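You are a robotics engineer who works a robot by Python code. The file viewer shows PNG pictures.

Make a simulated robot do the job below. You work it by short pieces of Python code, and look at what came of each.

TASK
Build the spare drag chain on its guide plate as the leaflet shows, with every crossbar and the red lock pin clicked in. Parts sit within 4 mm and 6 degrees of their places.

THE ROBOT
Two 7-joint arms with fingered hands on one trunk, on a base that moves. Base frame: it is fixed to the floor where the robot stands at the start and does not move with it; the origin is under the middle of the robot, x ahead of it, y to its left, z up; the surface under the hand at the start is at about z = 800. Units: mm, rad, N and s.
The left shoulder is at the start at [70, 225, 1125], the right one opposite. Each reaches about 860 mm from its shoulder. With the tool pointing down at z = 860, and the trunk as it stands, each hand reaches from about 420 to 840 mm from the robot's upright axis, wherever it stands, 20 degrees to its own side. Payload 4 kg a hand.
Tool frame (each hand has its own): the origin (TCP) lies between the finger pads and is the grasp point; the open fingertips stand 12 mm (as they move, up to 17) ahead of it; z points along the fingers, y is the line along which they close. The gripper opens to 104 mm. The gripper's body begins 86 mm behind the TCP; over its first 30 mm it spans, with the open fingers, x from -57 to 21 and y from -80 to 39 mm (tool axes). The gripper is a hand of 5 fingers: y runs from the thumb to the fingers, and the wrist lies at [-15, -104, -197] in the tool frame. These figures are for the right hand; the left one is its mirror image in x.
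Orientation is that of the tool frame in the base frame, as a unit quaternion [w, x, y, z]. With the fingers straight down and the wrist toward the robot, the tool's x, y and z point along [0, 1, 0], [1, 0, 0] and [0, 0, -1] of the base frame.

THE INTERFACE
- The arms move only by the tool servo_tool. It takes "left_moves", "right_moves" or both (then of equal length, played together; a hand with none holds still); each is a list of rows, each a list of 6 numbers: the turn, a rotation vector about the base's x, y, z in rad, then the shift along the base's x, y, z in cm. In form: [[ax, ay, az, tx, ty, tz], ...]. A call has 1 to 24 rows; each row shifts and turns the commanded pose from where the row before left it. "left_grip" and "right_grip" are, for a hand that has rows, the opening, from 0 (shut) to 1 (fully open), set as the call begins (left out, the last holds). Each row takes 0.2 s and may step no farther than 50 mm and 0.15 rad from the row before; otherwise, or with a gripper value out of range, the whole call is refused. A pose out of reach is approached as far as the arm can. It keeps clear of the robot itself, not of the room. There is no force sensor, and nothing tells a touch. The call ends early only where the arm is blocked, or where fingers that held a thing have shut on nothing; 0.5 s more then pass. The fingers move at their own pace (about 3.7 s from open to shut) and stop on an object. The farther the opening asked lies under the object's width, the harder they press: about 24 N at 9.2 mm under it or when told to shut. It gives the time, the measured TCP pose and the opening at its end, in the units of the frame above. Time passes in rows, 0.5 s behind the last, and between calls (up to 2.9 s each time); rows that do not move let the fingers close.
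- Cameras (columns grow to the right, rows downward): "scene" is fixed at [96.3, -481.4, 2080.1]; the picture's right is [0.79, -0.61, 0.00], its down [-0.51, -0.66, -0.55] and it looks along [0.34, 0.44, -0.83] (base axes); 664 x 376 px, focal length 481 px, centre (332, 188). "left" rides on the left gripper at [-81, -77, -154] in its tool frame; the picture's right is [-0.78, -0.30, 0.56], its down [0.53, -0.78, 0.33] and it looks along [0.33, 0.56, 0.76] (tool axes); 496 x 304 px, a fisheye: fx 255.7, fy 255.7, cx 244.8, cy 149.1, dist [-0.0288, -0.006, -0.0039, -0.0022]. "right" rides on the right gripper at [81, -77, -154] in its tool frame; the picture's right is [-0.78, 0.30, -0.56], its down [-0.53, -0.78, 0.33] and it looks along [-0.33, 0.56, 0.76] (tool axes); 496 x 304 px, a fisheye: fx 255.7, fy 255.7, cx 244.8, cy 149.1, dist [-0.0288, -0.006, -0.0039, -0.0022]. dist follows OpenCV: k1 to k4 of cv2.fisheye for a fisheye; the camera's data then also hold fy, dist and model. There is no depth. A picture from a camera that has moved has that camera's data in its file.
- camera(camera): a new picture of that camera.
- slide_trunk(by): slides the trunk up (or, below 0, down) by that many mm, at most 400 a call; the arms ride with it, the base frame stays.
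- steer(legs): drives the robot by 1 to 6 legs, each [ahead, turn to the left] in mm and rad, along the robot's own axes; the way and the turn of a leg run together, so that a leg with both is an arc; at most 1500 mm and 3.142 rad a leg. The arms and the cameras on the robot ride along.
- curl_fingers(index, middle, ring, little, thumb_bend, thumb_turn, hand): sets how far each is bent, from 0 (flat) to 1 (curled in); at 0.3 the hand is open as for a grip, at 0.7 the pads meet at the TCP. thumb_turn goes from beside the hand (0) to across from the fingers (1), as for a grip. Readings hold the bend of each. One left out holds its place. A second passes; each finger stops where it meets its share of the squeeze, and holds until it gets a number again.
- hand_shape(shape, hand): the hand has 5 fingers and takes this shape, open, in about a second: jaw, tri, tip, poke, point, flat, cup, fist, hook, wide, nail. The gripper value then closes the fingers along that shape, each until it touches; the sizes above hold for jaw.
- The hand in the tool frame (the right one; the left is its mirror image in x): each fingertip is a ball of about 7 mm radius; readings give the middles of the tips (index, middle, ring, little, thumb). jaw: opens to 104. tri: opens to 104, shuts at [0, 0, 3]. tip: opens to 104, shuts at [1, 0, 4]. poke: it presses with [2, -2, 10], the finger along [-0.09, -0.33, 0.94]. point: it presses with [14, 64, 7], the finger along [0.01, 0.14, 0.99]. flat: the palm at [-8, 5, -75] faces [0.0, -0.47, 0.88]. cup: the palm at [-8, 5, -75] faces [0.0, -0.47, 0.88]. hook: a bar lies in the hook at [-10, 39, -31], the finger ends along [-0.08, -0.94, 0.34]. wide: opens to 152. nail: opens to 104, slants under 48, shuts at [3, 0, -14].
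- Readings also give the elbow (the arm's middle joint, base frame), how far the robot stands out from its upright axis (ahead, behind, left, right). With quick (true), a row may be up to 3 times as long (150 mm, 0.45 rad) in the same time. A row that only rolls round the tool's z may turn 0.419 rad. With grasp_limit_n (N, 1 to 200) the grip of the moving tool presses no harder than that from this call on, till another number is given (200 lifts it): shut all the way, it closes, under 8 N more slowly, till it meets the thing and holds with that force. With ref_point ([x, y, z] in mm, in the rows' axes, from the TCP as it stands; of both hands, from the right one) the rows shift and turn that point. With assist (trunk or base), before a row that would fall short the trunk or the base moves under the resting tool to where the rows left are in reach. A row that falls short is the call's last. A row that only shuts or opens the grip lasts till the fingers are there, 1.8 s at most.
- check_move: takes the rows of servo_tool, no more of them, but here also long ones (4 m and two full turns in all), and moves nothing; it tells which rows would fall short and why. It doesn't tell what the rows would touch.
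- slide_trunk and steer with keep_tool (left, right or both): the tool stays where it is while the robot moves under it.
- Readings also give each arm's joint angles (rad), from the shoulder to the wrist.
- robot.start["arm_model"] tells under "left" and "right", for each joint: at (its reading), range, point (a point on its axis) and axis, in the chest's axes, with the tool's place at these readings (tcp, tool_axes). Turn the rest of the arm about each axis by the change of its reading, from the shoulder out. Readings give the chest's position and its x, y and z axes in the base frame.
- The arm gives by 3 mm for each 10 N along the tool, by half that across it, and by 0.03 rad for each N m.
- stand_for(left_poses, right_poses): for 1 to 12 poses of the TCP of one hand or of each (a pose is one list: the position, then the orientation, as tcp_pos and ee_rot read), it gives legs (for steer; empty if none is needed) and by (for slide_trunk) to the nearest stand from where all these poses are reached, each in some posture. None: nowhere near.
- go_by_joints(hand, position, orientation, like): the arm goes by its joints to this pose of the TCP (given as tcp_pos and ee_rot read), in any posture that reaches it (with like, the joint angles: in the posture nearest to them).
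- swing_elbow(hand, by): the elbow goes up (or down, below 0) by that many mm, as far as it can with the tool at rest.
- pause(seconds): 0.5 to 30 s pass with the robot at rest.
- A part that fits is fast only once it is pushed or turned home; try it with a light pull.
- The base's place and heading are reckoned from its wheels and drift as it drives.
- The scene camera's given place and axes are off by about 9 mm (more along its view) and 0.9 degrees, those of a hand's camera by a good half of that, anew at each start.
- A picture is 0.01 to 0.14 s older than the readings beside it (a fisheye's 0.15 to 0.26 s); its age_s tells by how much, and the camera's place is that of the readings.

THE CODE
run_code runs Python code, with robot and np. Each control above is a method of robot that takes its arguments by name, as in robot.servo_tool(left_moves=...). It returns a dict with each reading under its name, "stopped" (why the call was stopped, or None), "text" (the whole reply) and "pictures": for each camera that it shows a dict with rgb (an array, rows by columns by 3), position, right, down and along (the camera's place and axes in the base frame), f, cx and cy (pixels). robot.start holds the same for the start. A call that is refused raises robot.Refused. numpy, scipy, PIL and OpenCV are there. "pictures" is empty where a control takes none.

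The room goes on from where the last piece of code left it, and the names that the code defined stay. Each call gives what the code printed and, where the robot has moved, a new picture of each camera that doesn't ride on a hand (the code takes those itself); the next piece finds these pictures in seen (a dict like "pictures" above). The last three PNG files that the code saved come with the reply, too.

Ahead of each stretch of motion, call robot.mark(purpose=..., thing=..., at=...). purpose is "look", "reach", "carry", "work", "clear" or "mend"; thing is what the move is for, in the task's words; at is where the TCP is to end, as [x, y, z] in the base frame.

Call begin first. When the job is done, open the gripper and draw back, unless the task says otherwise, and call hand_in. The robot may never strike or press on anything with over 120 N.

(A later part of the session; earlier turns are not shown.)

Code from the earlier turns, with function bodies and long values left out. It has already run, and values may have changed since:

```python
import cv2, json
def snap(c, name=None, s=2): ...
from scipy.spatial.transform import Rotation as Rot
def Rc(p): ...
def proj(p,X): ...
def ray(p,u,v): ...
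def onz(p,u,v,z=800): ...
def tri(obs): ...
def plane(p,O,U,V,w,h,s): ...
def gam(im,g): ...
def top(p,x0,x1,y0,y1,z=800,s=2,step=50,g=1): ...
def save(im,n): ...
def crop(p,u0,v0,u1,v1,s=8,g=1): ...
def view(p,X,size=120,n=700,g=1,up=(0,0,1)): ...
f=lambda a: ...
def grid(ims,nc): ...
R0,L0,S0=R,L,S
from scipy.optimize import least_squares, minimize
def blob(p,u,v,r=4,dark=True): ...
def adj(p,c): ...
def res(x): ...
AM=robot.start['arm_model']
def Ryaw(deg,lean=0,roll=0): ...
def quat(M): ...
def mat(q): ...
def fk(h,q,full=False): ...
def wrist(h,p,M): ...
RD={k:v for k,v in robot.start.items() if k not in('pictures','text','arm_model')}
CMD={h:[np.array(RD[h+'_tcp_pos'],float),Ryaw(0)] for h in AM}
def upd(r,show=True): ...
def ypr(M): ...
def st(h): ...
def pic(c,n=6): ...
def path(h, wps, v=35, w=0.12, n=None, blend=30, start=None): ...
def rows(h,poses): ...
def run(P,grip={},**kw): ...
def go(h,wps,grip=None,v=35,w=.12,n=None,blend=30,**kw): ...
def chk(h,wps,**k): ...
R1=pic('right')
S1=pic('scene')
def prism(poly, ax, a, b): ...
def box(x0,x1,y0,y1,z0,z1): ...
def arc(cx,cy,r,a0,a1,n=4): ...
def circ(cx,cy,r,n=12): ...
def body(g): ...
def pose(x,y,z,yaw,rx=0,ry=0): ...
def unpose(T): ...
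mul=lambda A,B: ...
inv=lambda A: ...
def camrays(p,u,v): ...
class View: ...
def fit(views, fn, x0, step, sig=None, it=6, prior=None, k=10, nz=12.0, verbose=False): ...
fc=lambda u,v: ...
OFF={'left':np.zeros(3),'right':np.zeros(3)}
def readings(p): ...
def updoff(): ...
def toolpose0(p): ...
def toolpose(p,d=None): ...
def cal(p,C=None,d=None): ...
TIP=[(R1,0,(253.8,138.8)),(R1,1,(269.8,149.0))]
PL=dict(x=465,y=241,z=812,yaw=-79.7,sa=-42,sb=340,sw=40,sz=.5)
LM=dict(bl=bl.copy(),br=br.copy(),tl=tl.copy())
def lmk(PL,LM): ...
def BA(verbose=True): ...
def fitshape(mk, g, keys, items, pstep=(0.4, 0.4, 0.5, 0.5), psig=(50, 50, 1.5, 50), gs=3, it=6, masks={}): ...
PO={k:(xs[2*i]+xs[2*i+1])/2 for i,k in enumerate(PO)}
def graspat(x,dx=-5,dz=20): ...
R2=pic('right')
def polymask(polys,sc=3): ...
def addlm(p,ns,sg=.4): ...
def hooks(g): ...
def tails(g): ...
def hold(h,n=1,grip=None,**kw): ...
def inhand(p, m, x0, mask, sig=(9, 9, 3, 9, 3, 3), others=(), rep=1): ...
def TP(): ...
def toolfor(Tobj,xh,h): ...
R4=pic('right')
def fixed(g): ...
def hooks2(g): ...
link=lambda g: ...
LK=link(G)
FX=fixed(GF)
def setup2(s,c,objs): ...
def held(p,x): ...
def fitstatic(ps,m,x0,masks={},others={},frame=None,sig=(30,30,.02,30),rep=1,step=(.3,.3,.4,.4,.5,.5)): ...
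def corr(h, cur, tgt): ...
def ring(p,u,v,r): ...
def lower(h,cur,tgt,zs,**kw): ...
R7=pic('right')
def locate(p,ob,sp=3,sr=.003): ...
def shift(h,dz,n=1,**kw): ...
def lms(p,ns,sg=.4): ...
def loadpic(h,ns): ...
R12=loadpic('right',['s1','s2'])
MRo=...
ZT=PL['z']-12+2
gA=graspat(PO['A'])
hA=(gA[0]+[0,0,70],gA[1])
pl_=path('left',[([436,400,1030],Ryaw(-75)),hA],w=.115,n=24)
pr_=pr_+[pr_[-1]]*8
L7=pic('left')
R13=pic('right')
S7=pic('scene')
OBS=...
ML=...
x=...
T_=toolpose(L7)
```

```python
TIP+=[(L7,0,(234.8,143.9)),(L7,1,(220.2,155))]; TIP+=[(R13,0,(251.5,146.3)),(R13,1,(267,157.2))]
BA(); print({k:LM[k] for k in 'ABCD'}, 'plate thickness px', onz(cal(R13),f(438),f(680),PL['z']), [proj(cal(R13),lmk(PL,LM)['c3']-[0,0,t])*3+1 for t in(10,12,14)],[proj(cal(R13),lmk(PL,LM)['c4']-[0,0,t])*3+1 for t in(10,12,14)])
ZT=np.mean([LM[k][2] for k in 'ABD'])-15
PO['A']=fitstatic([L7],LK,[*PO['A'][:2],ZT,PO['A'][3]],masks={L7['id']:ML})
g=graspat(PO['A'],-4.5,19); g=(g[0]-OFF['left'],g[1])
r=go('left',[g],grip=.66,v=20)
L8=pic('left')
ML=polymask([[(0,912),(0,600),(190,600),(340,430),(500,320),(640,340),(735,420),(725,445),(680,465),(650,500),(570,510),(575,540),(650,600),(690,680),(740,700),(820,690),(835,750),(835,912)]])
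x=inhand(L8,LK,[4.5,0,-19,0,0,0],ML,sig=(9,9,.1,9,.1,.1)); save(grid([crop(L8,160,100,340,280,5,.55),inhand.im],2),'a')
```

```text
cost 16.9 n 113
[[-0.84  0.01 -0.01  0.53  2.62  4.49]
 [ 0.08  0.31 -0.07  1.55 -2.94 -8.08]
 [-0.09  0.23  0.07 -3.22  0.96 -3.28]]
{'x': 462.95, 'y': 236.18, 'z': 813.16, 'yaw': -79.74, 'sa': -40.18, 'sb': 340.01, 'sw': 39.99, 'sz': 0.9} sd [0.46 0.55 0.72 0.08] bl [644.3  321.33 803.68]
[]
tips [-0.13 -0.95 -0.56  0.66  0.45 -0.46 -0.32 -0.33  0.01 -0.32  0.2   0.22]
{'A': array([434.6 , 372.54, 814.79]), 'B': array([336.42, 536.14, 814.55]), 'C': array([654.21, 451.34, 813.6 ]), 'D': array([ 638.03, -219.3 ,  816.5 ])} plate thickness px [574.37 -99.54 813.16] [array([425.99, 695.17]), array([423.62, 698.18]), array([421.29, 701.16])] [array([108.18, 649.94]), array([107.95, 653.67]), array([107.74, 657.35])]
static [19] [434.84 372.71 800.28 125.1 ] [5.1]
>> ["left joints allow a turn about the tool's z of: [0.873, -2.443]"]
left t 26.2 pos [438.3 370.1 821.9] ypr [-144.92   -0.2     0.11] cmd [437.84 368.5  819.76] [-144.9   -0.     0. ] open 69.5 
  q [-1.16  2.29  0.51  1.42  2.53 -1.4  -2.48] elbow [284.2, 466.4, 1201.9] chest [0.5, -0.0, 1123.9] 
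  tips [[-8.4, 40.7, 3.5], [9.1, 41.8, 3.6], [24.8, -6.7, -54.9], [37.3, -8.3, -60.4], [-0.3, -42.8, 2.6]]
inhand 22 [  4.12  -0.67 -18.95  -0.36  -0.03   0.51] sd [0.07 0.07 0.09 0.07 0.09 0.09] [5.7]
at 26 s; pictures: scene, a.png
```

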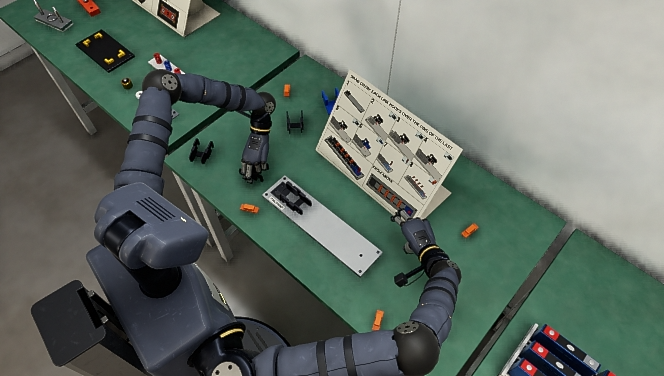

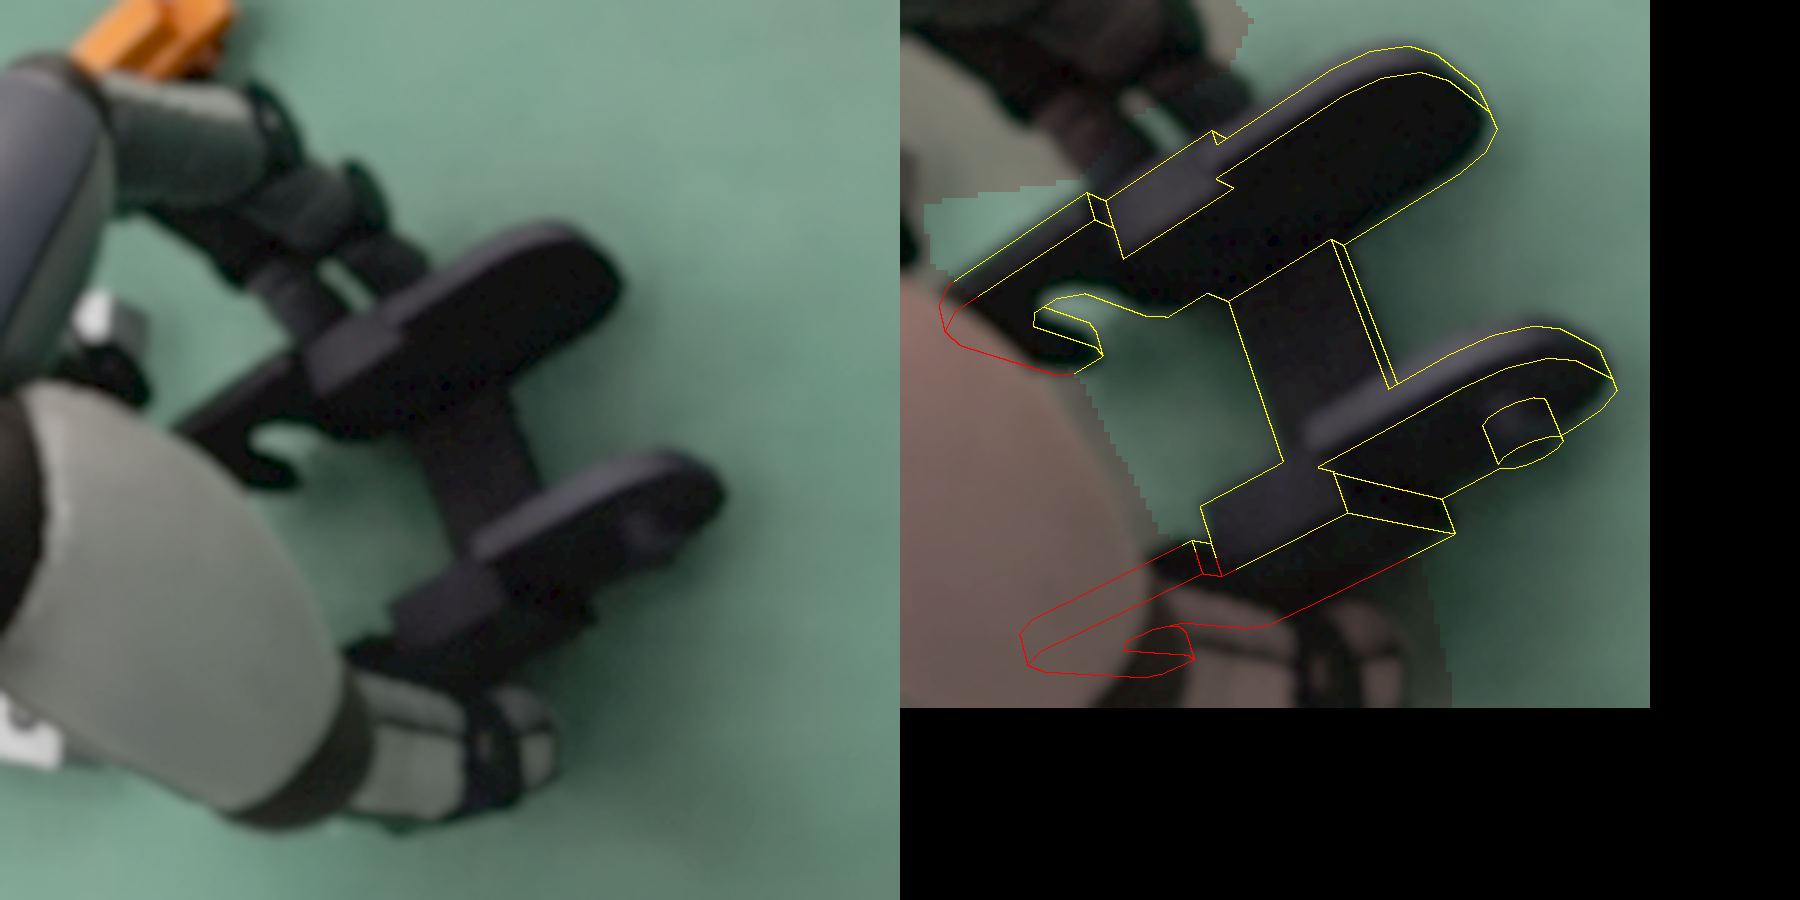

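```python
r=hold('left',1,grip=0,grasp_limit_n=15)
xh=[4.2,0,-19,-.3,0,0]
hov=toolfor(mul(TP(),pose(111.5,0.3,42,0)),xh,'left')
robot.mark(purpose='carry',thing='second chain link',at=(hov[0]-[0,0,42]).round().tolist())
p0=CMD['left'][0]
wp=[(p0+[0,0,45],None),(p0+[10,-60,85],Ryaw(-95)),(hov[0]+[0,8,20],Ryaw(8)),hov]
po=path('left',wp,w=.135,n=24); print(np.linalg.norm(np.array(rows('left',po))[:,:3],axis=1).max()); print(robot.check_move(left_moves=rows('left',po))['text'])
```

```text
>> ["left joints allow a turn about the tool's z of: [0.873, -2.443]"]
left t 27.9 pos [438.  370.3 821.9] ypr [-144.77   -0.2     0.11] cmd [437.84 368.5  819.76] [-144.9   -0.     0. ] open 48.3 
  q [-1.16  2.29  0.51  1.42  2.53 -1.4  -2.48] elbow [284.2, 466.4, 1201.9] chest [0.4, -0.0, 1123.9] 
  tips [[-9.6, 30.0, 4.6], [8.6, 30.4, 3.8], [25.4, -6.5, -61.1], [36.8, -8.3, -66.0], [0.2, -34.0, 3.4]]
0.12989169409128262
left hand would fall short: row 17, 18, 19, 20, 21, 22, 23 (row 17: joint 2, 5 at its end (1 is at the shoulder); short by 8.0 mm and 0.07 rad; another posture of the arm reaches the last pose; with assist the robot looks for a place from which the rows are in reach)
left fingertips at the last pose, as now bent (base frame): [[514.0, 128.0, 871.0], [512.0, 145.0, 871.0], [471.0, 154.0, 936.0], [468.0, 165.0, 941.0], [449.0, 125.0, 872.0]]
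at 28 s; pictures: scene
```

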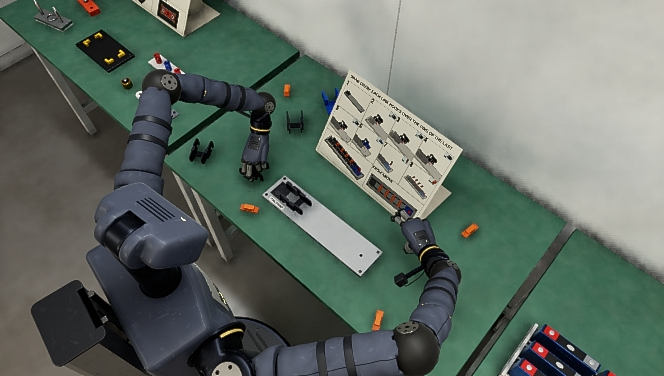

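```python
def ik(h,p,M,q0,chest=None,w=1e-3,Rch=None):
    ch=np.array(RD['chest position'] if chest is None else chest); rg=np.array(AM[h]['range']); Rch=np.eye(3) if Rch is None else Rch
    def res(q):
        a,B=fk(h,q); return np.r_[(Rch@a+ch-p)/200,Rot.from_matrix(Rch@B@M.T).as_rotvec(),w*(q-q0)]
    s=least_squares(res,np.clip(q0,rg[:,0]+.03,rg[:,1]-.03),bounds=(rg[:,0]+.02,rg[:,1]-.02),max_nfev=40); return s.x,np.linalg.norm(s.fun[:6])
def iks(h,p,M,n=25,chest=None):
    rg=np.array(AM[h]['range']); rs=np.random.RandomState(0); o=[]
    for i in range(n):
        q,e=ik(h,np.array(p),M,rs.uniform(rg[:,0],rg[:,1]),chest)
        if e<2e-3: o.append(q)
    for q in sorted(o,key=lambda q:(q[5]>0,q[1])): print(q,'margin',np.minimum(q-rg[:,0],rg[:,1]-q).min().round(2),'elbow',(fk(h,q,True)[2][3]+(RD['chest position'] if chest is None else chest)).round())
    return o
sol=iks('left',*hov)
for nm,wp in dict(a=[(p0+[0,0,45],None),(p0+[0,0,85],Ryaw(10)),(hov[0]+[0,8,20],Ryaw(10)),hov],b=[(p0+[0,0,45],None),(p0+[0,60,85],Ryaw(-20)),(hov[0]+[0,8,20],Ryaw(10)),hov],c=[(p0+[0,0,45],None),(p0+[0,-40,85],Ryaw(-30)),(hov[0]+[0,8,20],Ryaw(10)),hov],d=[(p0+[0,0,45],None),(p0+[100,-100,85],Ryaw(-50)),(hov[0]+[0,8,20],Ryaw(10)),hov]).items():
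    print(nm); chk('left',wp)
```

```text
[ 0.29 -0.38 -0.15  2.2  -0.54 -1.84  0.  ] margin 0.02 elbow [176. 100. 837.]
[ 0.34 -0.15 -0.27  2.2  -0.35 -1.95  0.24] margin 0.06 elbow [197. 171. 823.]
[ 0.38 -0.02 -0.34  2.2  -0.23 -1.99  0.39] margin 0.02 elbow [210. 211. 825.]
[ 0.62  0.4  -0.68  2.2   0.23 -1.99  0.95] margin 0.02 elbow [262. 342. 881.]
[ 0.62  0.4  -0.68  2.2   0.23 -1.99  0.95] margin 0.02 elbow [262. 342. 881.]
[ 0.67  0.45 -0.74  2.2   0.3  -1.97  1.03] margin 0.04 elbow [269. 358. 896.]
[ 1.04  0.68 -1.17  2.2   0.6  -1.79  1.41] margin 0.22 elbow [305. 418. 994.]
[ 1.31  0.73 -1.47  2.2   0.72 -1.65  1.59] margin 0.32 elbow [ 320.  431. 1059.]
[ 0.32 -0.2  -0.24  2.2   2.74  1.93 -2.96] margin 0.04 elbow [191. 153. 825.]
[ 0.33 -0.17 -0.26  2.2   2.78  1.94 -2.92] margin 0.07 elbow [195. 165. 824.]
[ 0.67  0.46 -0.74  2.2  -2.84  1.97 -2.11] margin 0.02 elbow [270. 358. 897.]
[ 0.72  0.5  -0.81  2.2  -2.78  1.94 -2.04] margin 0.06 elbow [276. 372. 911.]
[ 2.02  0.55 -2.26  2.2  -2.2   1.18 -1.13] margin 0.3 elbow [ 336.  385. 1238.]
[ 1.97  0.58 -2.21  2.2  -2.21  1.22 -1.16] margin 0.32 elbow [ 336.  393. 1225.]
[ 1.03  0.68 -1.16  2.2  -2.55  1.79 -1.74] margin 0.21 elbow [305. 417. 993.]
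[ 1.06  0.69 -1.2   2.2  -2.53  1.78 -1.71] margin 0.23 elbow [ 307.  420. 1001.]
a
left hand would fall short: row 18, 19, 20, 21, 22, 23, 24 (row 18: joint 2, 5 at its end (1 is at the shoulder); short by 11.0 mm and 0.209 rad; another posture of the arm reaches the last pose; with assist the robot looks for a place from which the rows are in reach)
left fingertips at the last pose, as now bent (base frame): [[514.0, 128.0, 871.0], [512.0, 145.0, 871.0], [471.0, 154.0, 936.0], [468.0, 165.0, 941.0], [449.0, 125.0, 872.0]]
b
left hand would fall short: row 19, 20, 21, 22, 23, 24 (row 19: joint 2, 5 at its end (1 is at the shoulder); short by 30.0 mm and 0.052 rad; another posture of the arm reaches the last pose; with assist the robot looks for a place from which the rows are in reach)
left fingertips at the last pose, as now bent (base frame): [[514.0, 128.0, 871.0], [512.0, 145.0, 871.0], [471.0, 155.0, 936.0], [468.0, 165.0, 941.0], [449.0, 125.0, 872.0]]
c
left hand would fall short: row 19, 20, 21, 22, 23 (row 19: joint 2, 5 at its end (1 is at the shoulder); short by 14.0 mm and 0.052 rad; another posture of the arm reaches the last pose; with assist the robot looks for a place from which the rows are in reach)
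left fingertips at the last pose, as now bent (base frame): [[514.0, 128.0, 871.0], [512.0, 145.0, 871.0], [471.0, 154.0, 936.0], [468.0, 165.0, 941.0], [449.0, 125.0, 872.0]]
d
every row is in reach
left fingertips at the last pose, as now bent (base frame): [[514.0, 128.0, 870.0], [512.0, 145.0, 870.0], [471.0, 155.0, 935.0], [468.0, 165.0, 940.0], [449.0, 125.0, 871.0]]
at 28 s; pictures: scene
```

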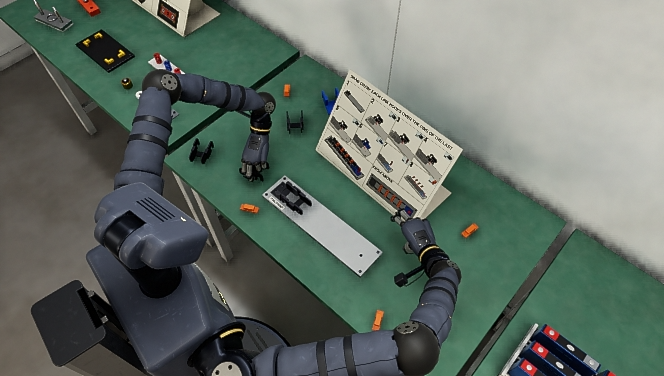

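```python
q0=np.array(RD['left_joint angles']); ch=np.array(RD['chest position'])
for lift,yw in((110,-145),(110,-60),(110,-20)):
    qa=q0.copy()
    for pp,MM in path('left',[(p0+[0,0,lift],Ryaw(yw))],n=12): qa,e=ik('left',pp,MM,qa)
    for like in([1.4,.73,-1.57,2.2,.75,-1.6,1.65],[1.8,.65,-2,2.2,.88,-1.35,1.9]):
        qb,e=ik('left',hov[0]+[0,0,60],hov[1],np.array(like)); print(lift,yw,qa,qb,round(e,4))
        for t in np.linspace(0,1,7):
            a,B,pts=fk('left',qa+(qb-qa)*t,True); print('   ',(a+ch).round(),ypr(B).round(),(pts[3]+ch).round())
```

```text
110 -145 [-0.87  2.29  0.45  1.48  2.58 -1.58 -2.4 ] [ 1.51  0.74 -1.48  2.21  0.92 -1.68  1.6 ] 0.0
    [438. 369. 930.] [-145.    0.    0.] [ 253.  468. 1253.]
    [352. 487. 941.] [-110.   15.  -20.] [ 156.  520. 1247.]
    [288. 504. 901.] [-81.  28. -29.] [  95.  549. 1184.]
    [292. 447. 850.] [-56.  40. -27.] [  96.  554. 1102.]
    [351. 348. 831.] [-27.  43. -11.] [ 157.  534. 1045.]
    [426. 237. 861.] [-2. 27.  4.] [ 249.  492. 1045.]
    [483. 130. 935.] [11. -0. -0.] [ 328.  432. 1110.]
110 -145 [-0.87  2.29  0.45  1.48  2.58 -1.58 -2.4 ] [ 1.92  0.7  -1.92  2.21  1.06 -1.41  1.78] 0.0
    [438. 369. 930.] [-145.    0.    0.] [ 253.  468. 1253.]
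    [352. 492. 941.] [-105.   15.  -18.] [ 146.  521. 1249.]
    [295. 493. 890.] [-73.  26. -26.] [  86.  550. 1179.]
    [314. 410. 839.] [-50.  34. -27.] [ 103.  553. 1097.]
    [375. 294. 834.] [-27.  37. -16.] [ 182.  529. 1060.]
    [435. 191. 872.] [-4. 25. -2.] [ 274.  484. 1101.]
    [483. 130. 935.] [11. -0.  0.] [ 322.  422. 1208.]
110 -60 [-0.25  2.08 -0.14  1.89  2.69 -0.71 -1.28] [ 1.51  0.74 -1.48  2.21  0.92 -1.68  1.6 ] 0.0
    [438. 369. 930.] [-60.  -0.  -0.] [ 128.  515. 1272.]
    [381. 369. 904.] [-47.   4. -15.] [  85.  544. 1210.]
    [353. 334. 873.] [-40.  12. -27.] [  83.  555. 1138.]
    [354. 282. 854.] [-34.  23. -29.] [ 122.  548. 1077.]
    [381. 228. 852.] [-22.  29. -20.] [ 189.  524. 1048.]
    [428. 178. 876.] [-4. 22. -5.] [ 265.  484. 1059.]
    [483. 130. 935.] [11. -0. -0.] [ 328.  432. 1110.]
110 -60 [-0.25  2.08 -0.14  1.89  2.69 -0.71 -1.28] [ 1.92  0.7  -1.92  2.21  1.06 -1.41  1.78] 0.0
    [438. 369. 930.] [-60.  -0.  -0.] [ 128.  515. 1272.]
    [387. 369. 905.] [-43.   2. -16.] [  79.  545. 1207.]
    [367. 317. 876.] [-34.   9. -30.] [  83.  555. 1132.]
    [372. 245. 864.] [-30.  19. -35.] [ 134.  546. 1080.]
    [391. 181. 867.] [-22.  27. -27.] [ 212.  519. 1073.]
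    [427. 142. 886.] [ -5.  22. -10.] [ 284.  477. 1120.]
    [483. 130. 935.] [11. -0.  0.] [ 322.  422. 1208.]
110 -20 [-0.2   2.4  -0.37  2.17  2.84 -0.1  -0.77] [ 1.51  0.74 -1.48  2.21  0.92 -1.68  1.6 ] 0.0
    [438. 369. 930.] [-20.  -0.  -0.] [ 135.  454. 1353.]
    [389. 349. 920.] [-15.   3. -19.] [  73.  512. 1288.]
    [356. 304. 896.] [-16.  11. -33.] [  57.  546. 1200.]
    [346. 253. 873.] [-19.  20. -37.] [  91.  555. 1118.]
    [366. 206. 860.] [-16.  27. -28.] [ 163.  537. 1067.]
    [416. 168. 874.] [ -3.  22. -10.] [ 252.  495. 1065.]
    [483. 130. 935.] [11. -0. -0.] [ 328.  432. 1110.]
110 -20 [-0.2   2.4  -0.37  2.17  2.84 -0.1  -0.77] [ 1.92  0.7  -1.92  2.21  1.06 -1.41  1.78] 0.0
    [438. 369. 930.] [-20.  -0.  -0.] [ 135.  454. 1353.]
    [395. 358. 924.] [ -9.   1. -21.] [  61.  514. 1285.]
    [372. 300. 903.] [ -8.   9. -38.] [  48.  548. 1191.]
    [365. 225. 886.] [-14.  19. -45.] [  96.  554. 1113.]
    [374. 163. 878.] [-15.  27. -37.] [ 183.  533. 1086.]
    [412. 133. 884.] [ -3.  23. -16.] [ 271.  488. 1121.]
    [483. 130. 935.] [11. -0.  0.] [ 322.  422. 1208.]
at 28 s; pictures: none, as the robot has not moved
```

```python
tgt=([432,362,895],Ryaw(-32)); print(np.linalg.norm(wrist('left',*tgt)-[70,555,1125]))
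r=go('left',[(p0+[0,0,45],None),tgt],w=.135)
el=RD['left_elbow']; upd(robot.swing_elbow(hand='left',by=float(1040-el[2]))); st('left')
chk('left',[(hov[0]+[0,8,15],hov[1]),hov,(hov[0]-[0,0,45],None)])
```

```text
310.06453576837015
>> ["left joints allow a turn about the tool's z of: [3.142, -0.524]"]
left t 32.0 pos [430.2 364.4 893.9] ypr [-32.    -0.3   -0.17] cmd [432. 362. 895.] [-32.  -0.   0.] open 48.6 
  q [-0.2   2.14 -0.32  2.11  2.33 -0.23 -0.57] elbow [121.8, 506.5, 1289.7] chest [-0.8, 0.9, 1126.3] 
  tips [[-7.9, 30.1, 4.0], [8.4, 30.2, 4.0], [24.6, -5.1, -64.1], [37.3, -6.1, -69.8], [0.2, -34.0, 3.4]]
>> ['left hand out of reach, approached as far as the arm can: row 1']
left t 34.8 pos [430.6 364.1 894.2] ypr [-32.1   -0.2   -0.11] cmd [432. 362. 895.] [-32.  -0.   0.] open 48.1 
  q [ 1.2   1.64 -1.33  2.11  1.6  -0.8  -0.12] elbow [68.1, 554.5, 1128.9] chest [0.6, -0.0, 1125.0] 
  tips [[-7.9, 30.1, 4.0], [9.0, 31.5, 4.6], [25.1, -4.0, -66.0], [36.3, -5.8, -69.6], [0.8, -33.8, 3.1]]
every row is in reach
left fingertips at the last pose, as now bent (base frame): [[514.0, 129.0, 826.0], [511.0, 146.0, 826.0], [474.0, 155.0, 896.0], [471.0, 167.0, 900.0], [449.0, 126.0, 827.0]]
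at 35 s; pictures: scene
```

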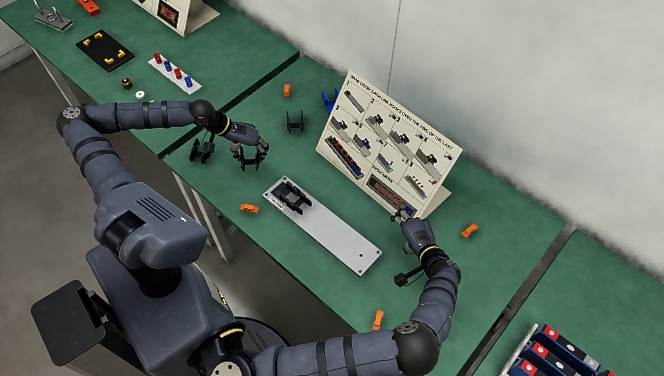

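```python
r=go('left',[(hov[0]+[0,8,12],hov[1]),hov])
L9=pic('left');R14=pic('right')
print(readings(L9))
save(crop(L9,0,0,496,304,3,.6),'a');save(crop(R14,40,0,170,110,8,.6),'b')
```

```text
>> ["left joints allow a turn about the tool's z of: [4.363, -1.396]"]
left t 37.0 pos [482.6 131.3 875.1] ypr [10.55 -0.07 -0.09] cmd [482.75 130.13 874.64] [10.56 -0.    0.  ] open 48.1 
  q [ 1.21  0.73 -1.36  2.2   0.68 -1.7   1.53] elbow [314.9, 431.1, 1037.4] chest [0.6, 0.1, 1125.0] 
  tips [[-7.9, 30.1, 4.0], [8.6, 29.8, 3.5], [25.1, -4.0, -66.0], [36.3, -5.8, -69.6], [-1.5, -33.1, 2.6]]
(array([-0.7 ,  1.71, -0.74]), array([-0.15,  1.17,  0.46]), array([-0., -0., -0.]), array([-0., -0., -0.]))
at 37 s; pictures: scene, a.png, b.png
```

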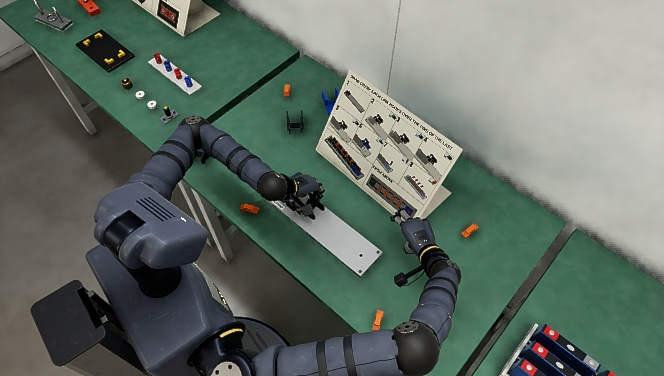

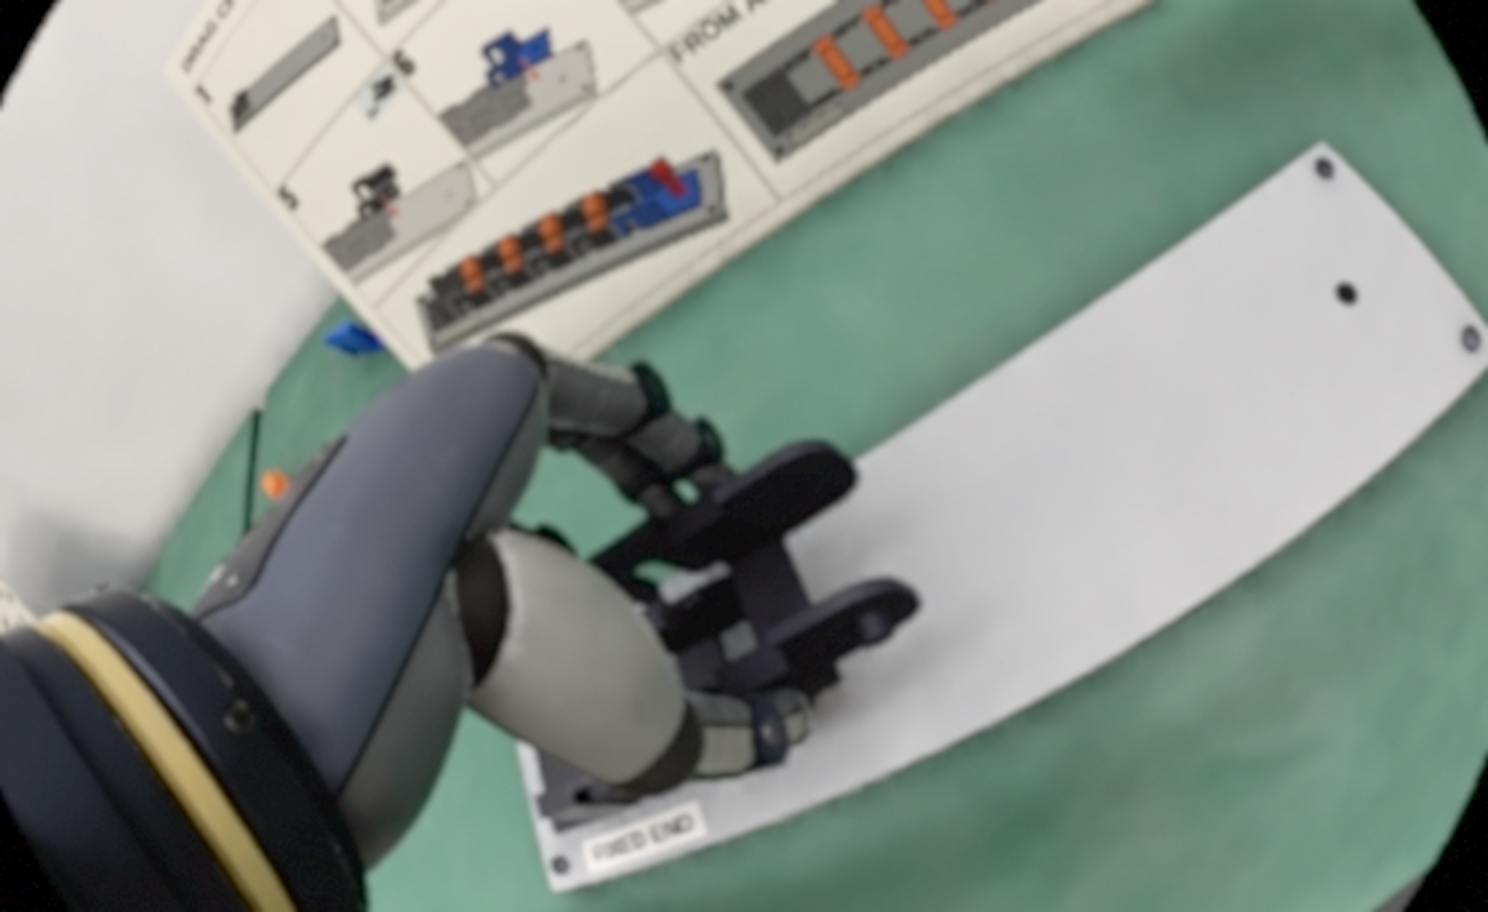

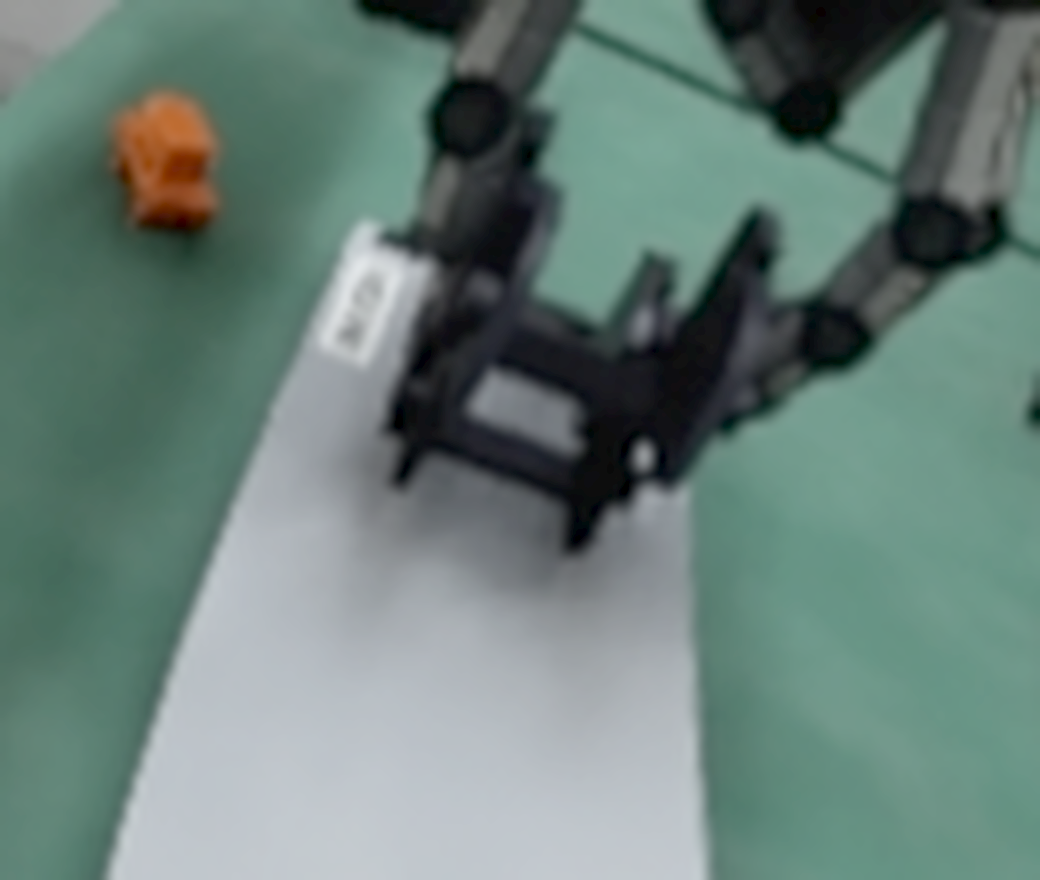

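```python
addlm(L9,['s2','s3','hole']); OBS+=[(L9,'s4',(f(1470.5),f(339)),.6),(L9,'c2',(f(553),f(892)),.8),(L9,'c3',(f(1323),f(140)),.8),(L9,'tl',(f(165),f(68)),1)]; BA()
def handmask(p,h,rad=10):
    T=(p['cmd'][h][0]+OFF[h],p['cmd'][h][1]); tips=np.array(p['rd'][h+'_fingertips']); c=cal(p); m=np.zeros(p['rgb'].shape[:2],np.uint8)
    for i in(0,1,4):
        t=tips[i]; ch=[t,t+[0,-8,-32],t+[0,-12,-100]] if i==4 else [t,t+[0,17,-17],t+[0,26,-45],t+[0,22,-100]]
        for a,b in zip(ch,ch[1:]):
            for s in np.linspace(0,1,12):
                X=T[0]+T[1]@(a+(b-a)*s); uv=proj(c,X); rr=rad if (a is not t or s>.3) else 7
                if abs(uv).max()<2000: cv2.circle(m,tuple(map(int,uv.round())),int(round(p['f']*rr*1.1/np.linalg.norm(X-c['position']))),1,-1)
    return m>0
def rpic(p,ns=('s3','s4','hole')):
    locate(p,lms(p,ns),.8,.002); return p
R14['d']=R13['d'].copy(); lms(R14,['s3','s4','hole'])
locate(R12,lms(R12,['s1','s2']))
onp=lambda x:mul(TP(),pose(*x))
xf=fitstatic([R12,R13],FX,[-.5,0,0,0],{R12['id']:MRo},{i:[(LK,onp([55,0,0,0]))] for i in(R12['id'],R13['id'])},TP(),sig=(9,9,3,9))
oth=[(FX,onp(xf))]
for ps in([R12],[R13],[S7],[R12,R13]): x1=fitstatic(ps,LK,[55,0,0,0],{R12['id']:MRo},{p['id']:oth for p in ps},TP(),sig=(9,9,.02 if len(ps)==1 else 3,9))
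CH=[x1]
ML=polymask([[(0,912),(0,600),(190,600),(340,430),(500,320),(660,350),(740,430),(735,470),(690,505),(660,520),(570,520),(590,555),(650,610),(690,682),(740,690),(815,680),(835,750),(835,912)]])
def chainobjs(n=2): return ([(FX,onp(xf))]+[(LK,onp(x)) for x in CH])[-n:]
def meas(Lp,Rp,m,xh,n=2):
    x=inhand(Lp,m,xh,ML,others=chainobjs(1),sig=(9,9,.1,9,.1,.1),rep=2); a=unpose(mul(inv(TP()),held(Lp,x))); print('left only',a)
    b=fitstatic([Lp,Rp],m,a,{Lp['id']:ML,Rp['id']:handmask(Rp,'left')},{Lp['id']:chainobjs(1),Rp['id']:chainobjs(n)},TP(),sig=(9,9,1,9,.15,.15))
    save(grid([fitstatic.show(0),fitstatic.show(1)],2),'a'); return a,b
a,b=meas(L9,R14,LK,xh)
```

```text
s2 [184.84 288.23] [ 1.43 -0.39]; s3 [440.72  54.87] [0.26 0.82]; hole [448.13  96.38] [0.28 1.04]; 
cost 19.1 n 127
[[-0.84 -0.02  0.01  1.15  2.65  3.89]
 [-0.01  0.24 -0.05  1.68 -3.57 -8.98]
 [-0.09  0.23  0.08 -3.2   1.09 -3.17]]
{'x': 462.9, 'y': 236.21, 'z': 812.98, 'yaw': -79.74, 'sa': -40.12, 'sb': 340.02, 'sw': 40.01, 'sz': 0.94} sd [0.4  0.5  0.7  0.08] bl [644.35 321.44 803.5 ]
[]
tips [-0.12 -1.09 -0.55  0.53  0.64 -0.12 -0.06 -0.06  0.02 -0.46  0.22  0.08]
s3 [134.26 215.06] [ 0.08 -0.97]; s4 [ 47.98 200.77] [ 0.03 -0.98]; hole [ 90.67 181.18] [-0.15 -0.72]; 
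s1 [159.68 101.77] [-0.1   0.12]; s2 [107.47 187.66] [0.19 0.08]; 
tool-cmd [ 0.17  0.59 -0.21] cost 0.2
static [18, 20] [-0.65 -0.32  1.23 -0.22] [12.7, 14.9]
static [18] [55.57  1.01  0.    0.15] [12.2]
static [20] [54.03  0.91  0.01 -0.14] [13.4]
static [21] [54.96  0.8  -0.    0.31] [21.5]
static [18, 20] [55.17  0.73  0.76  0.09] [12.2, 13.6]
inhand 23 [  4.4   -1.96 -19.14   0.51   0.06   0.61] sd [0.04 0.05 0.08 0.04 0.05 0.07] [5.0]
left only [110.89  -1.3   42.9    0.84   0.11   0.58]
static [23, 24] [111.3   -1.88  44.2    0.82  -0.12   0.7 ] [5.2, 10.9]
at 37 s; pictures: a.png
```

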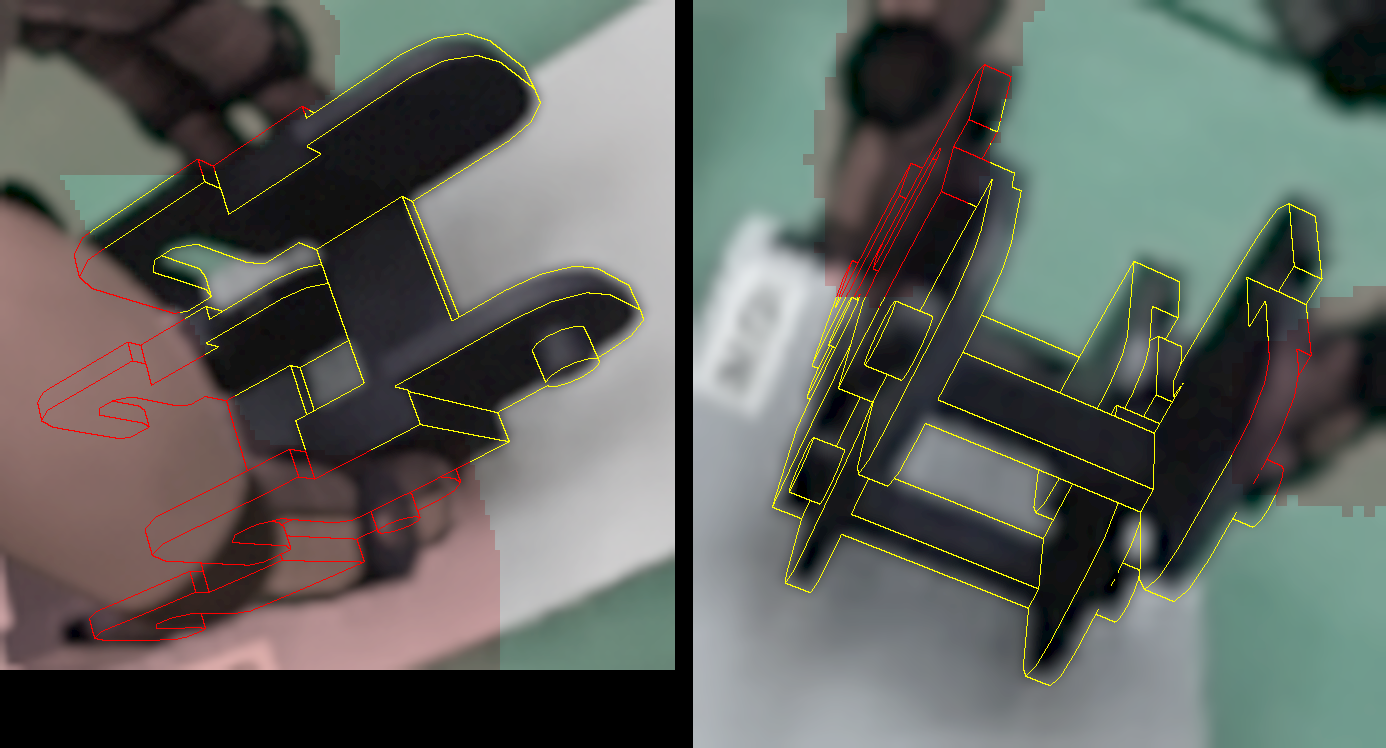

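```python
rpic(R14); a,b=meas(L9,R14,LK,xh); cur=(a+b)/2
r=lower('left',cur[:4],[111.4,.5,0,0],[40,35])
def look2(ns,m=LK,xh_=None,n=2):
    Lp=pic('left');Rp=rpic(pic('right')); rpic(Lp,ns); a,b=meas(Lp,Rp,m,xh if xh_ is None else xh_,n); look2.p=(Lp,Rp); return (a+2*b)/3
cur=look2(['s2','s3','hole']); print(cur)
```

```text
s3 [134.26 215.06] [ 0.08 -0.97]; s4 [ 47.98 200.77] [ 0.03 -0.98]; hole [ 90.67 181.18] [-0.15 -0.72]; 
tool-cmd [-0.71  0.55  1.07] cost 0.92
inhand 23 [  4.4   -1.96 -19.14   0.51   0.06   0.61] sd [0.04 0.05 0.08 0.04 0.05 0.07] [5.0]
left only [110.89  -1.3   42.9    0.84   0.11   0.58]
static [23, 24] [111.16  -1.75  43.84   0.85  -0.06   0.7 ] [5.2, 11.0]
>> ["left joints allow a turn about the tool's z of: [4.363, -1.396]"]
left t 37.9 pos [484.6 131.9 865.7] ypr [ 9.66 -0.07 -0.09] cmd [484.86 130.1  866.27] [ 9.72 -0.    0.  ] open 48.2 
  q [ 1.21  0.74 -1.39  2.19  0.67 -1.66  1.52] elbow [312.2, 432.9, 1037.7] chest [0.7, -0.2, 1125.3] 
  tips [[-7.9, 30.1, 4.0], [8.6, 29.8, 3.5], [25.1, -4.0, -66.0], [36.3, -5.8, -69.6], [-1.5, -33.1, 2.6]]
s3 [134.25 215.17] [ 0.26 -0.17]; s4 [ 47.98 200.87] [ 0.19 -0.07]; hole [ 90.66 181.3 ] [0.01 0.1 ]; 
tool-cmd [-1.01  1.05  1.42] cost 0.22
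s2 [181.69 291.53] [-0.42  0.06]; s3 [439.7   49.83] [-1.02 -0.53]; hole [448.28  91.74] [-0.79 -0.55]; 
tool-cmd [-0.72  0.87 -0.49] cost 0.93
inhand 25 [  4.49  -2.05 -18.97   0.76   0.49   0.73] sd [0.04 0.05 0.08 0.04 0.05 0.07] [5.1]
left only [111.82   0.07  33.83   0.1    0.54   0.68]
static [25, 26] [111.6    0.28  33.76   0.01   0.66   1.46] [4.9, 9.6]
[111.68   0.21  33.78   0.04   0.62   1.2 ]
at 38 s; pictures: scene, a.png
```

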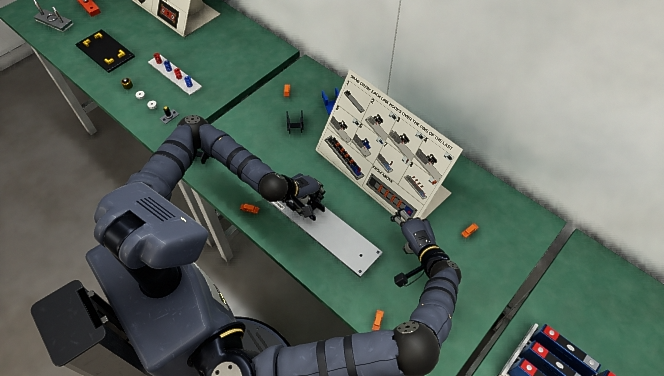

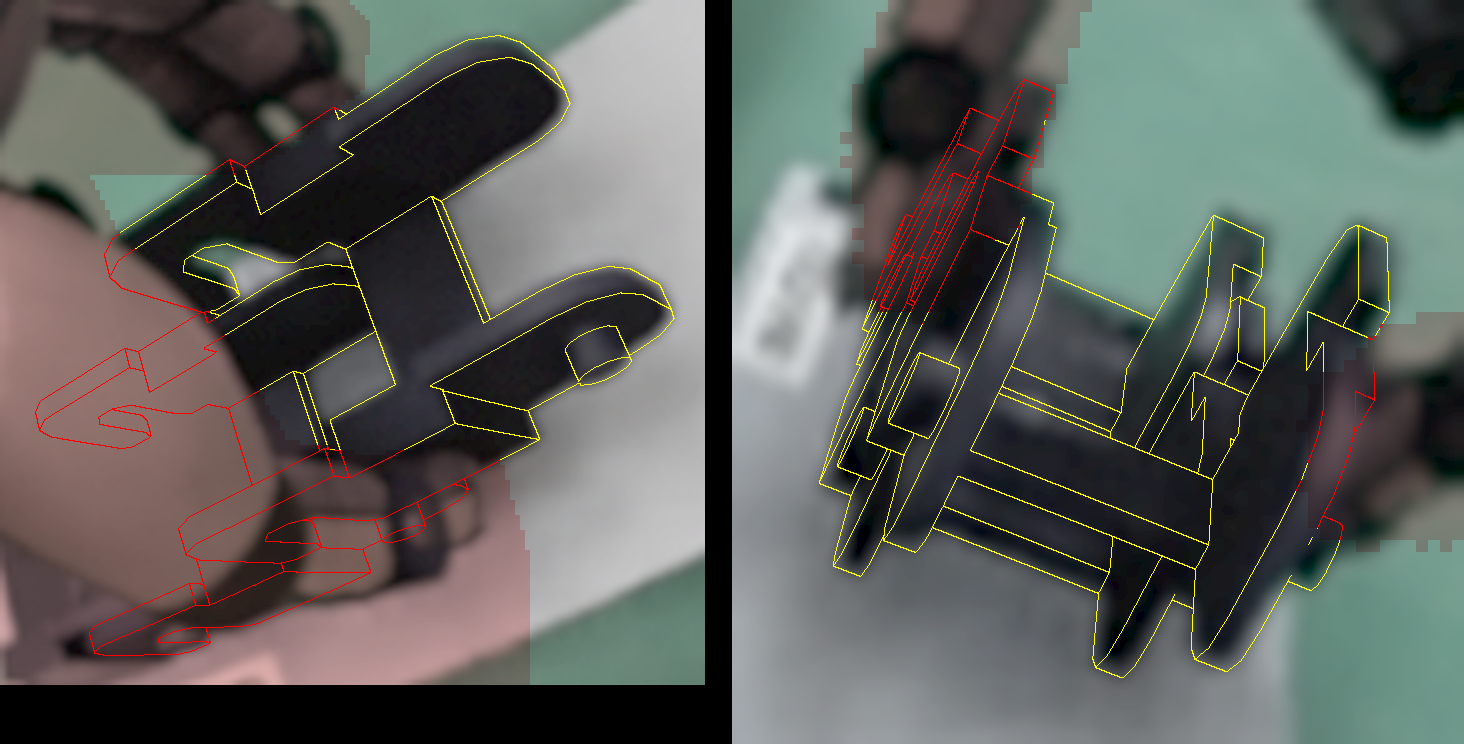

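```python
r=lower('left',cur[:4],[111.5,.5,0,0],[31,27,22,17,11,5,1,-1])
cur=look2(['s2','s3','hole']); print(cur)
```

```text
>> ["left joints allow a turn about the tool's z of: [4.363, -1.396]"]
left t 39.7 pos [485.3 132.4 833.4] ypr [ 9.82 -0.15 -0.18] cmd [485.12 130.32 831.48] [ 9.68 -0.    0.  ] open 48.2 
  q [ 1.15  0.73 -1.43  2.16  0.58 -1.6   1.54] elbow [306.1, 429.9, 1022.3] chest [0.5, -0.5, 1125.3] 
  tips [[-7.9, 30.1, 4.0], [8.6, 29.8, 3.5], [25.1, -4.0, -66.0], [36.3, -5.8, -69.6], [-0.2, -34.1, 3.8]]
s3 [134.6  215.12] [-0.15 -0.24]; s4 [ 48.32 200.8 ] [-0.21 -0.15]; hole [ 90.99 181.24] [-0.43 -0.05]; 
tool-cmd [-1.    1.    1.34] cost 0.26
s2 [159.37 293.03] [0.52 0.13]; s3 [440.05  27.28] [-1.33  1.24]; hole [451.96  70.72] [-1.36  1.39]; 
tool-cmd [-0.28 -0.05  2.05] cost 3.08
inhand 27 [  4.    -2.19 -19.2   -0.23   0.35   0.32] sd [0.05 0.06 0.08 0.07 0.06 0.08] [4.7]
left only [112.16   0.51   1.36  -0.82   0.42   0.22]
static [27, 28] [112.02   0.76   1.19  -0.91   0.75   0.53] [4.7, 10.5]
[112.07   0.67   1.24  -0.88   0.64   0.43]
at 40 s; pictures: scene, a.png
```

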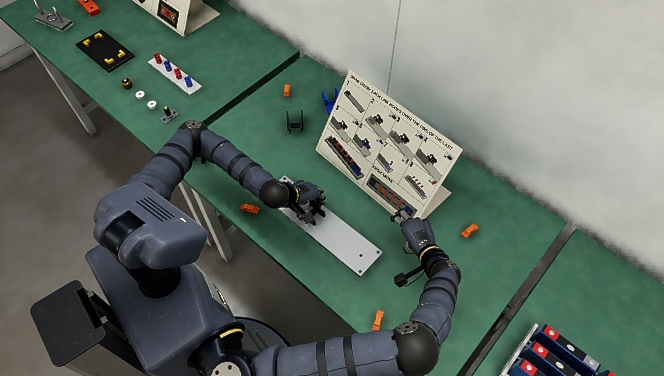

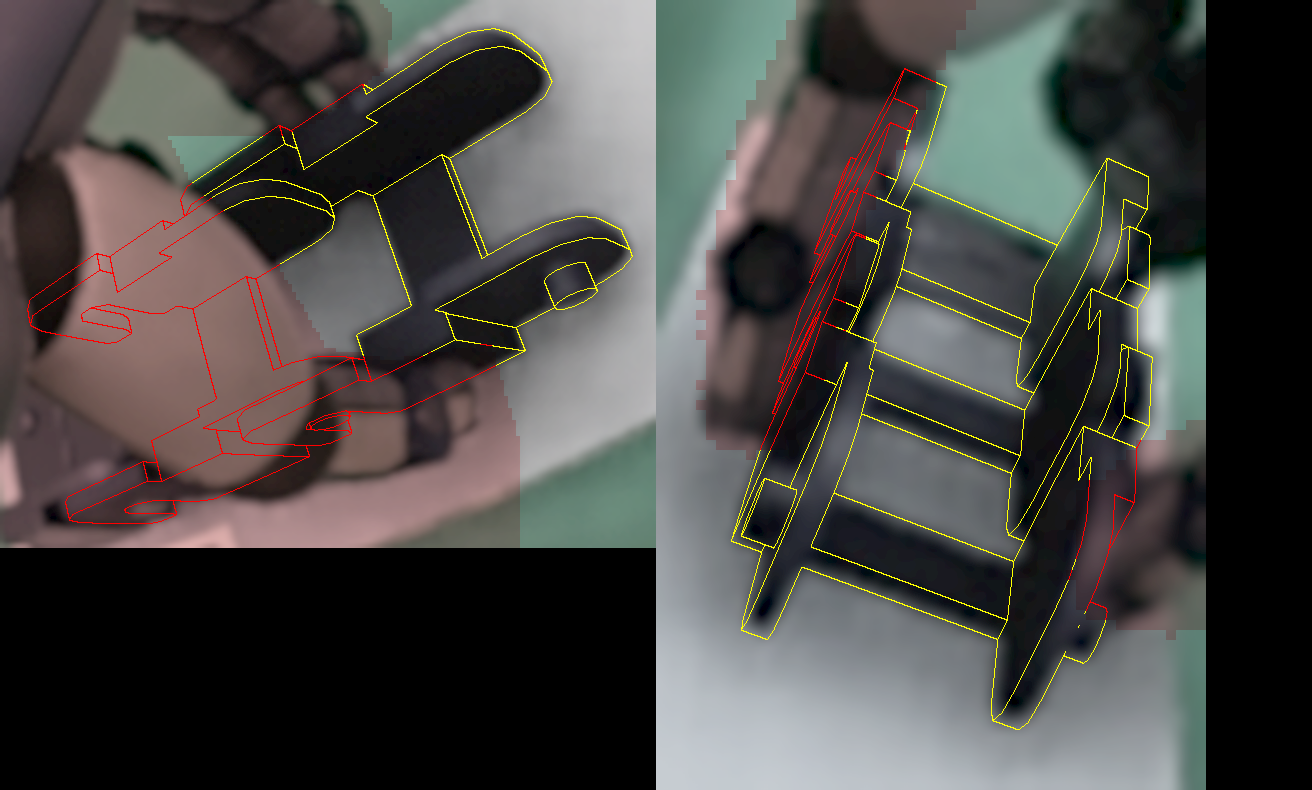

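```python
PO['B']=fitstatic([L7,L0,S1],LK,[336.5,536,ZT,-140.5])
gB=graspat(PO['B'],-4.5,19); hB=(gB[0]+[0,0,55],gB[1]); p0=CMD['left'][0]
hov=toolfor(onp([168,0,40,0]),[4.3,-2,-19,0,0,0],'left')
wp=[(p0+[0,0,55],None),(hB[0]+[10,-20,25],hB[1]),hB]
t=robot.check_move(left_moves=rows('left',path('left',wp+[gB,hB,hov],n=24)))['text']; print(t)
if t.startswith('every'):
    robot.mark(purpose='clear',thing='second chain link',at=(p0+[0,0,55]).round().tolist())
    hold('left',1,grip=.7)
    robot.mark(purpose='reach',thing='third chain link',at=gB[0].round().tolist())
    r=go('left',wp,v=38)
    L10=pic('left'); R15=rpic(pic('right')); S8=pic('scene')
    MLo=polymask([[(0,912),(0,600),(190,600),(340,430),(500,320),(650,340),(745,420),(755,470),(700,515),(570,510),(640,590),(700,690),(770,700),(830,710),(835,912)]])
    x=fitstatic([L10],LK,PO['B'],masks={L10['id']:MLo}); save(fitstatic.show(),'a')
    x2=fitstatic([R15,S8],LK,[112,.5,1,0],{},{p['id']:chainobjs() for p in(R15,S8)},TP(),sig=(9,9,1,9)); save(grid([fitstatic.show(0),fitstatic.show(1)],2),'b')
```

```text
static [19, 1, 4] [ 336.38  536.87  800.27 -140.57] [5.8, 5.7, 13.7]
every row is in reach
left fingertips at the last pose, as now bent (base frame): [[525.0, 73.0, 868.0], [522.0, 90.0, 868.0], [485.0, 99.0, 938.0], [482.0, 111.0, 942.0], [460.0, 69.0, 869.0]]
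>> ["left joints allow a turn about the tool's z of: [4.363, -1.396]"]
left t 41.2 pos [485.8 130.7 830.4] ypr [ 9.66 -0.07 -0.09] cmd [485.12 130.32 831.48] [ 9.68 -0.    0.  ] open 72.3 
  q [ 1.14  0.73 -1.43  2.15  0.58 -1.6   1.54] elbow [306.9, 432.9, 1020.3] chest [-0.1, -0.6, 1124.6] 
  tips [[-9.3, 43.0, 4.0], [9.1, 42.8, 3.9], [24.7, -6.5, -56.0], [35.9, -7.7, -62.5], [0.2, -44.4, 3.5]]
>> ["left joints allow a turn about the tool's z of: [2.269, -0.873]"]
left t 44.7 pos [337.2 540.1 872.7] ypr [-50.48  -0.22  -0.08] cmd [339.86 539.72 874.27] [-50.57  -0.     0.  ] open 72.0 
  q [ 1.28  1.87 -1.54  1.66  2.29 -1.08 -1.35] elbow [-5.8, 545.7, 1148.7] chest [-0.1, -0.4, 1125.1] 
  tips [[-9.3, 43.0, 4.0], [9.1, 42.8, 3.9], [24.7, -6.5, -56.0], [35.9, -7.7, -62.5], [0.2, -44.4, 3.5]]
s3 [133.89 214.95] [0.62 0.21]; s4 [ 47.68 200.59] [0.52 0.42]; hole [ 90.36 181.08] [0.37 0.41]; 
tool-cmd [-1.01  1.07  1.55] cost 0.31
static [29] [ 336.88  537.67  800.29 -142.13] [5.6]
static [30, 31] [111.58   0.93   1.19  -0.95] [11.7, 19.7]
at 45 s; pictures: scene, a.png, b.png
```

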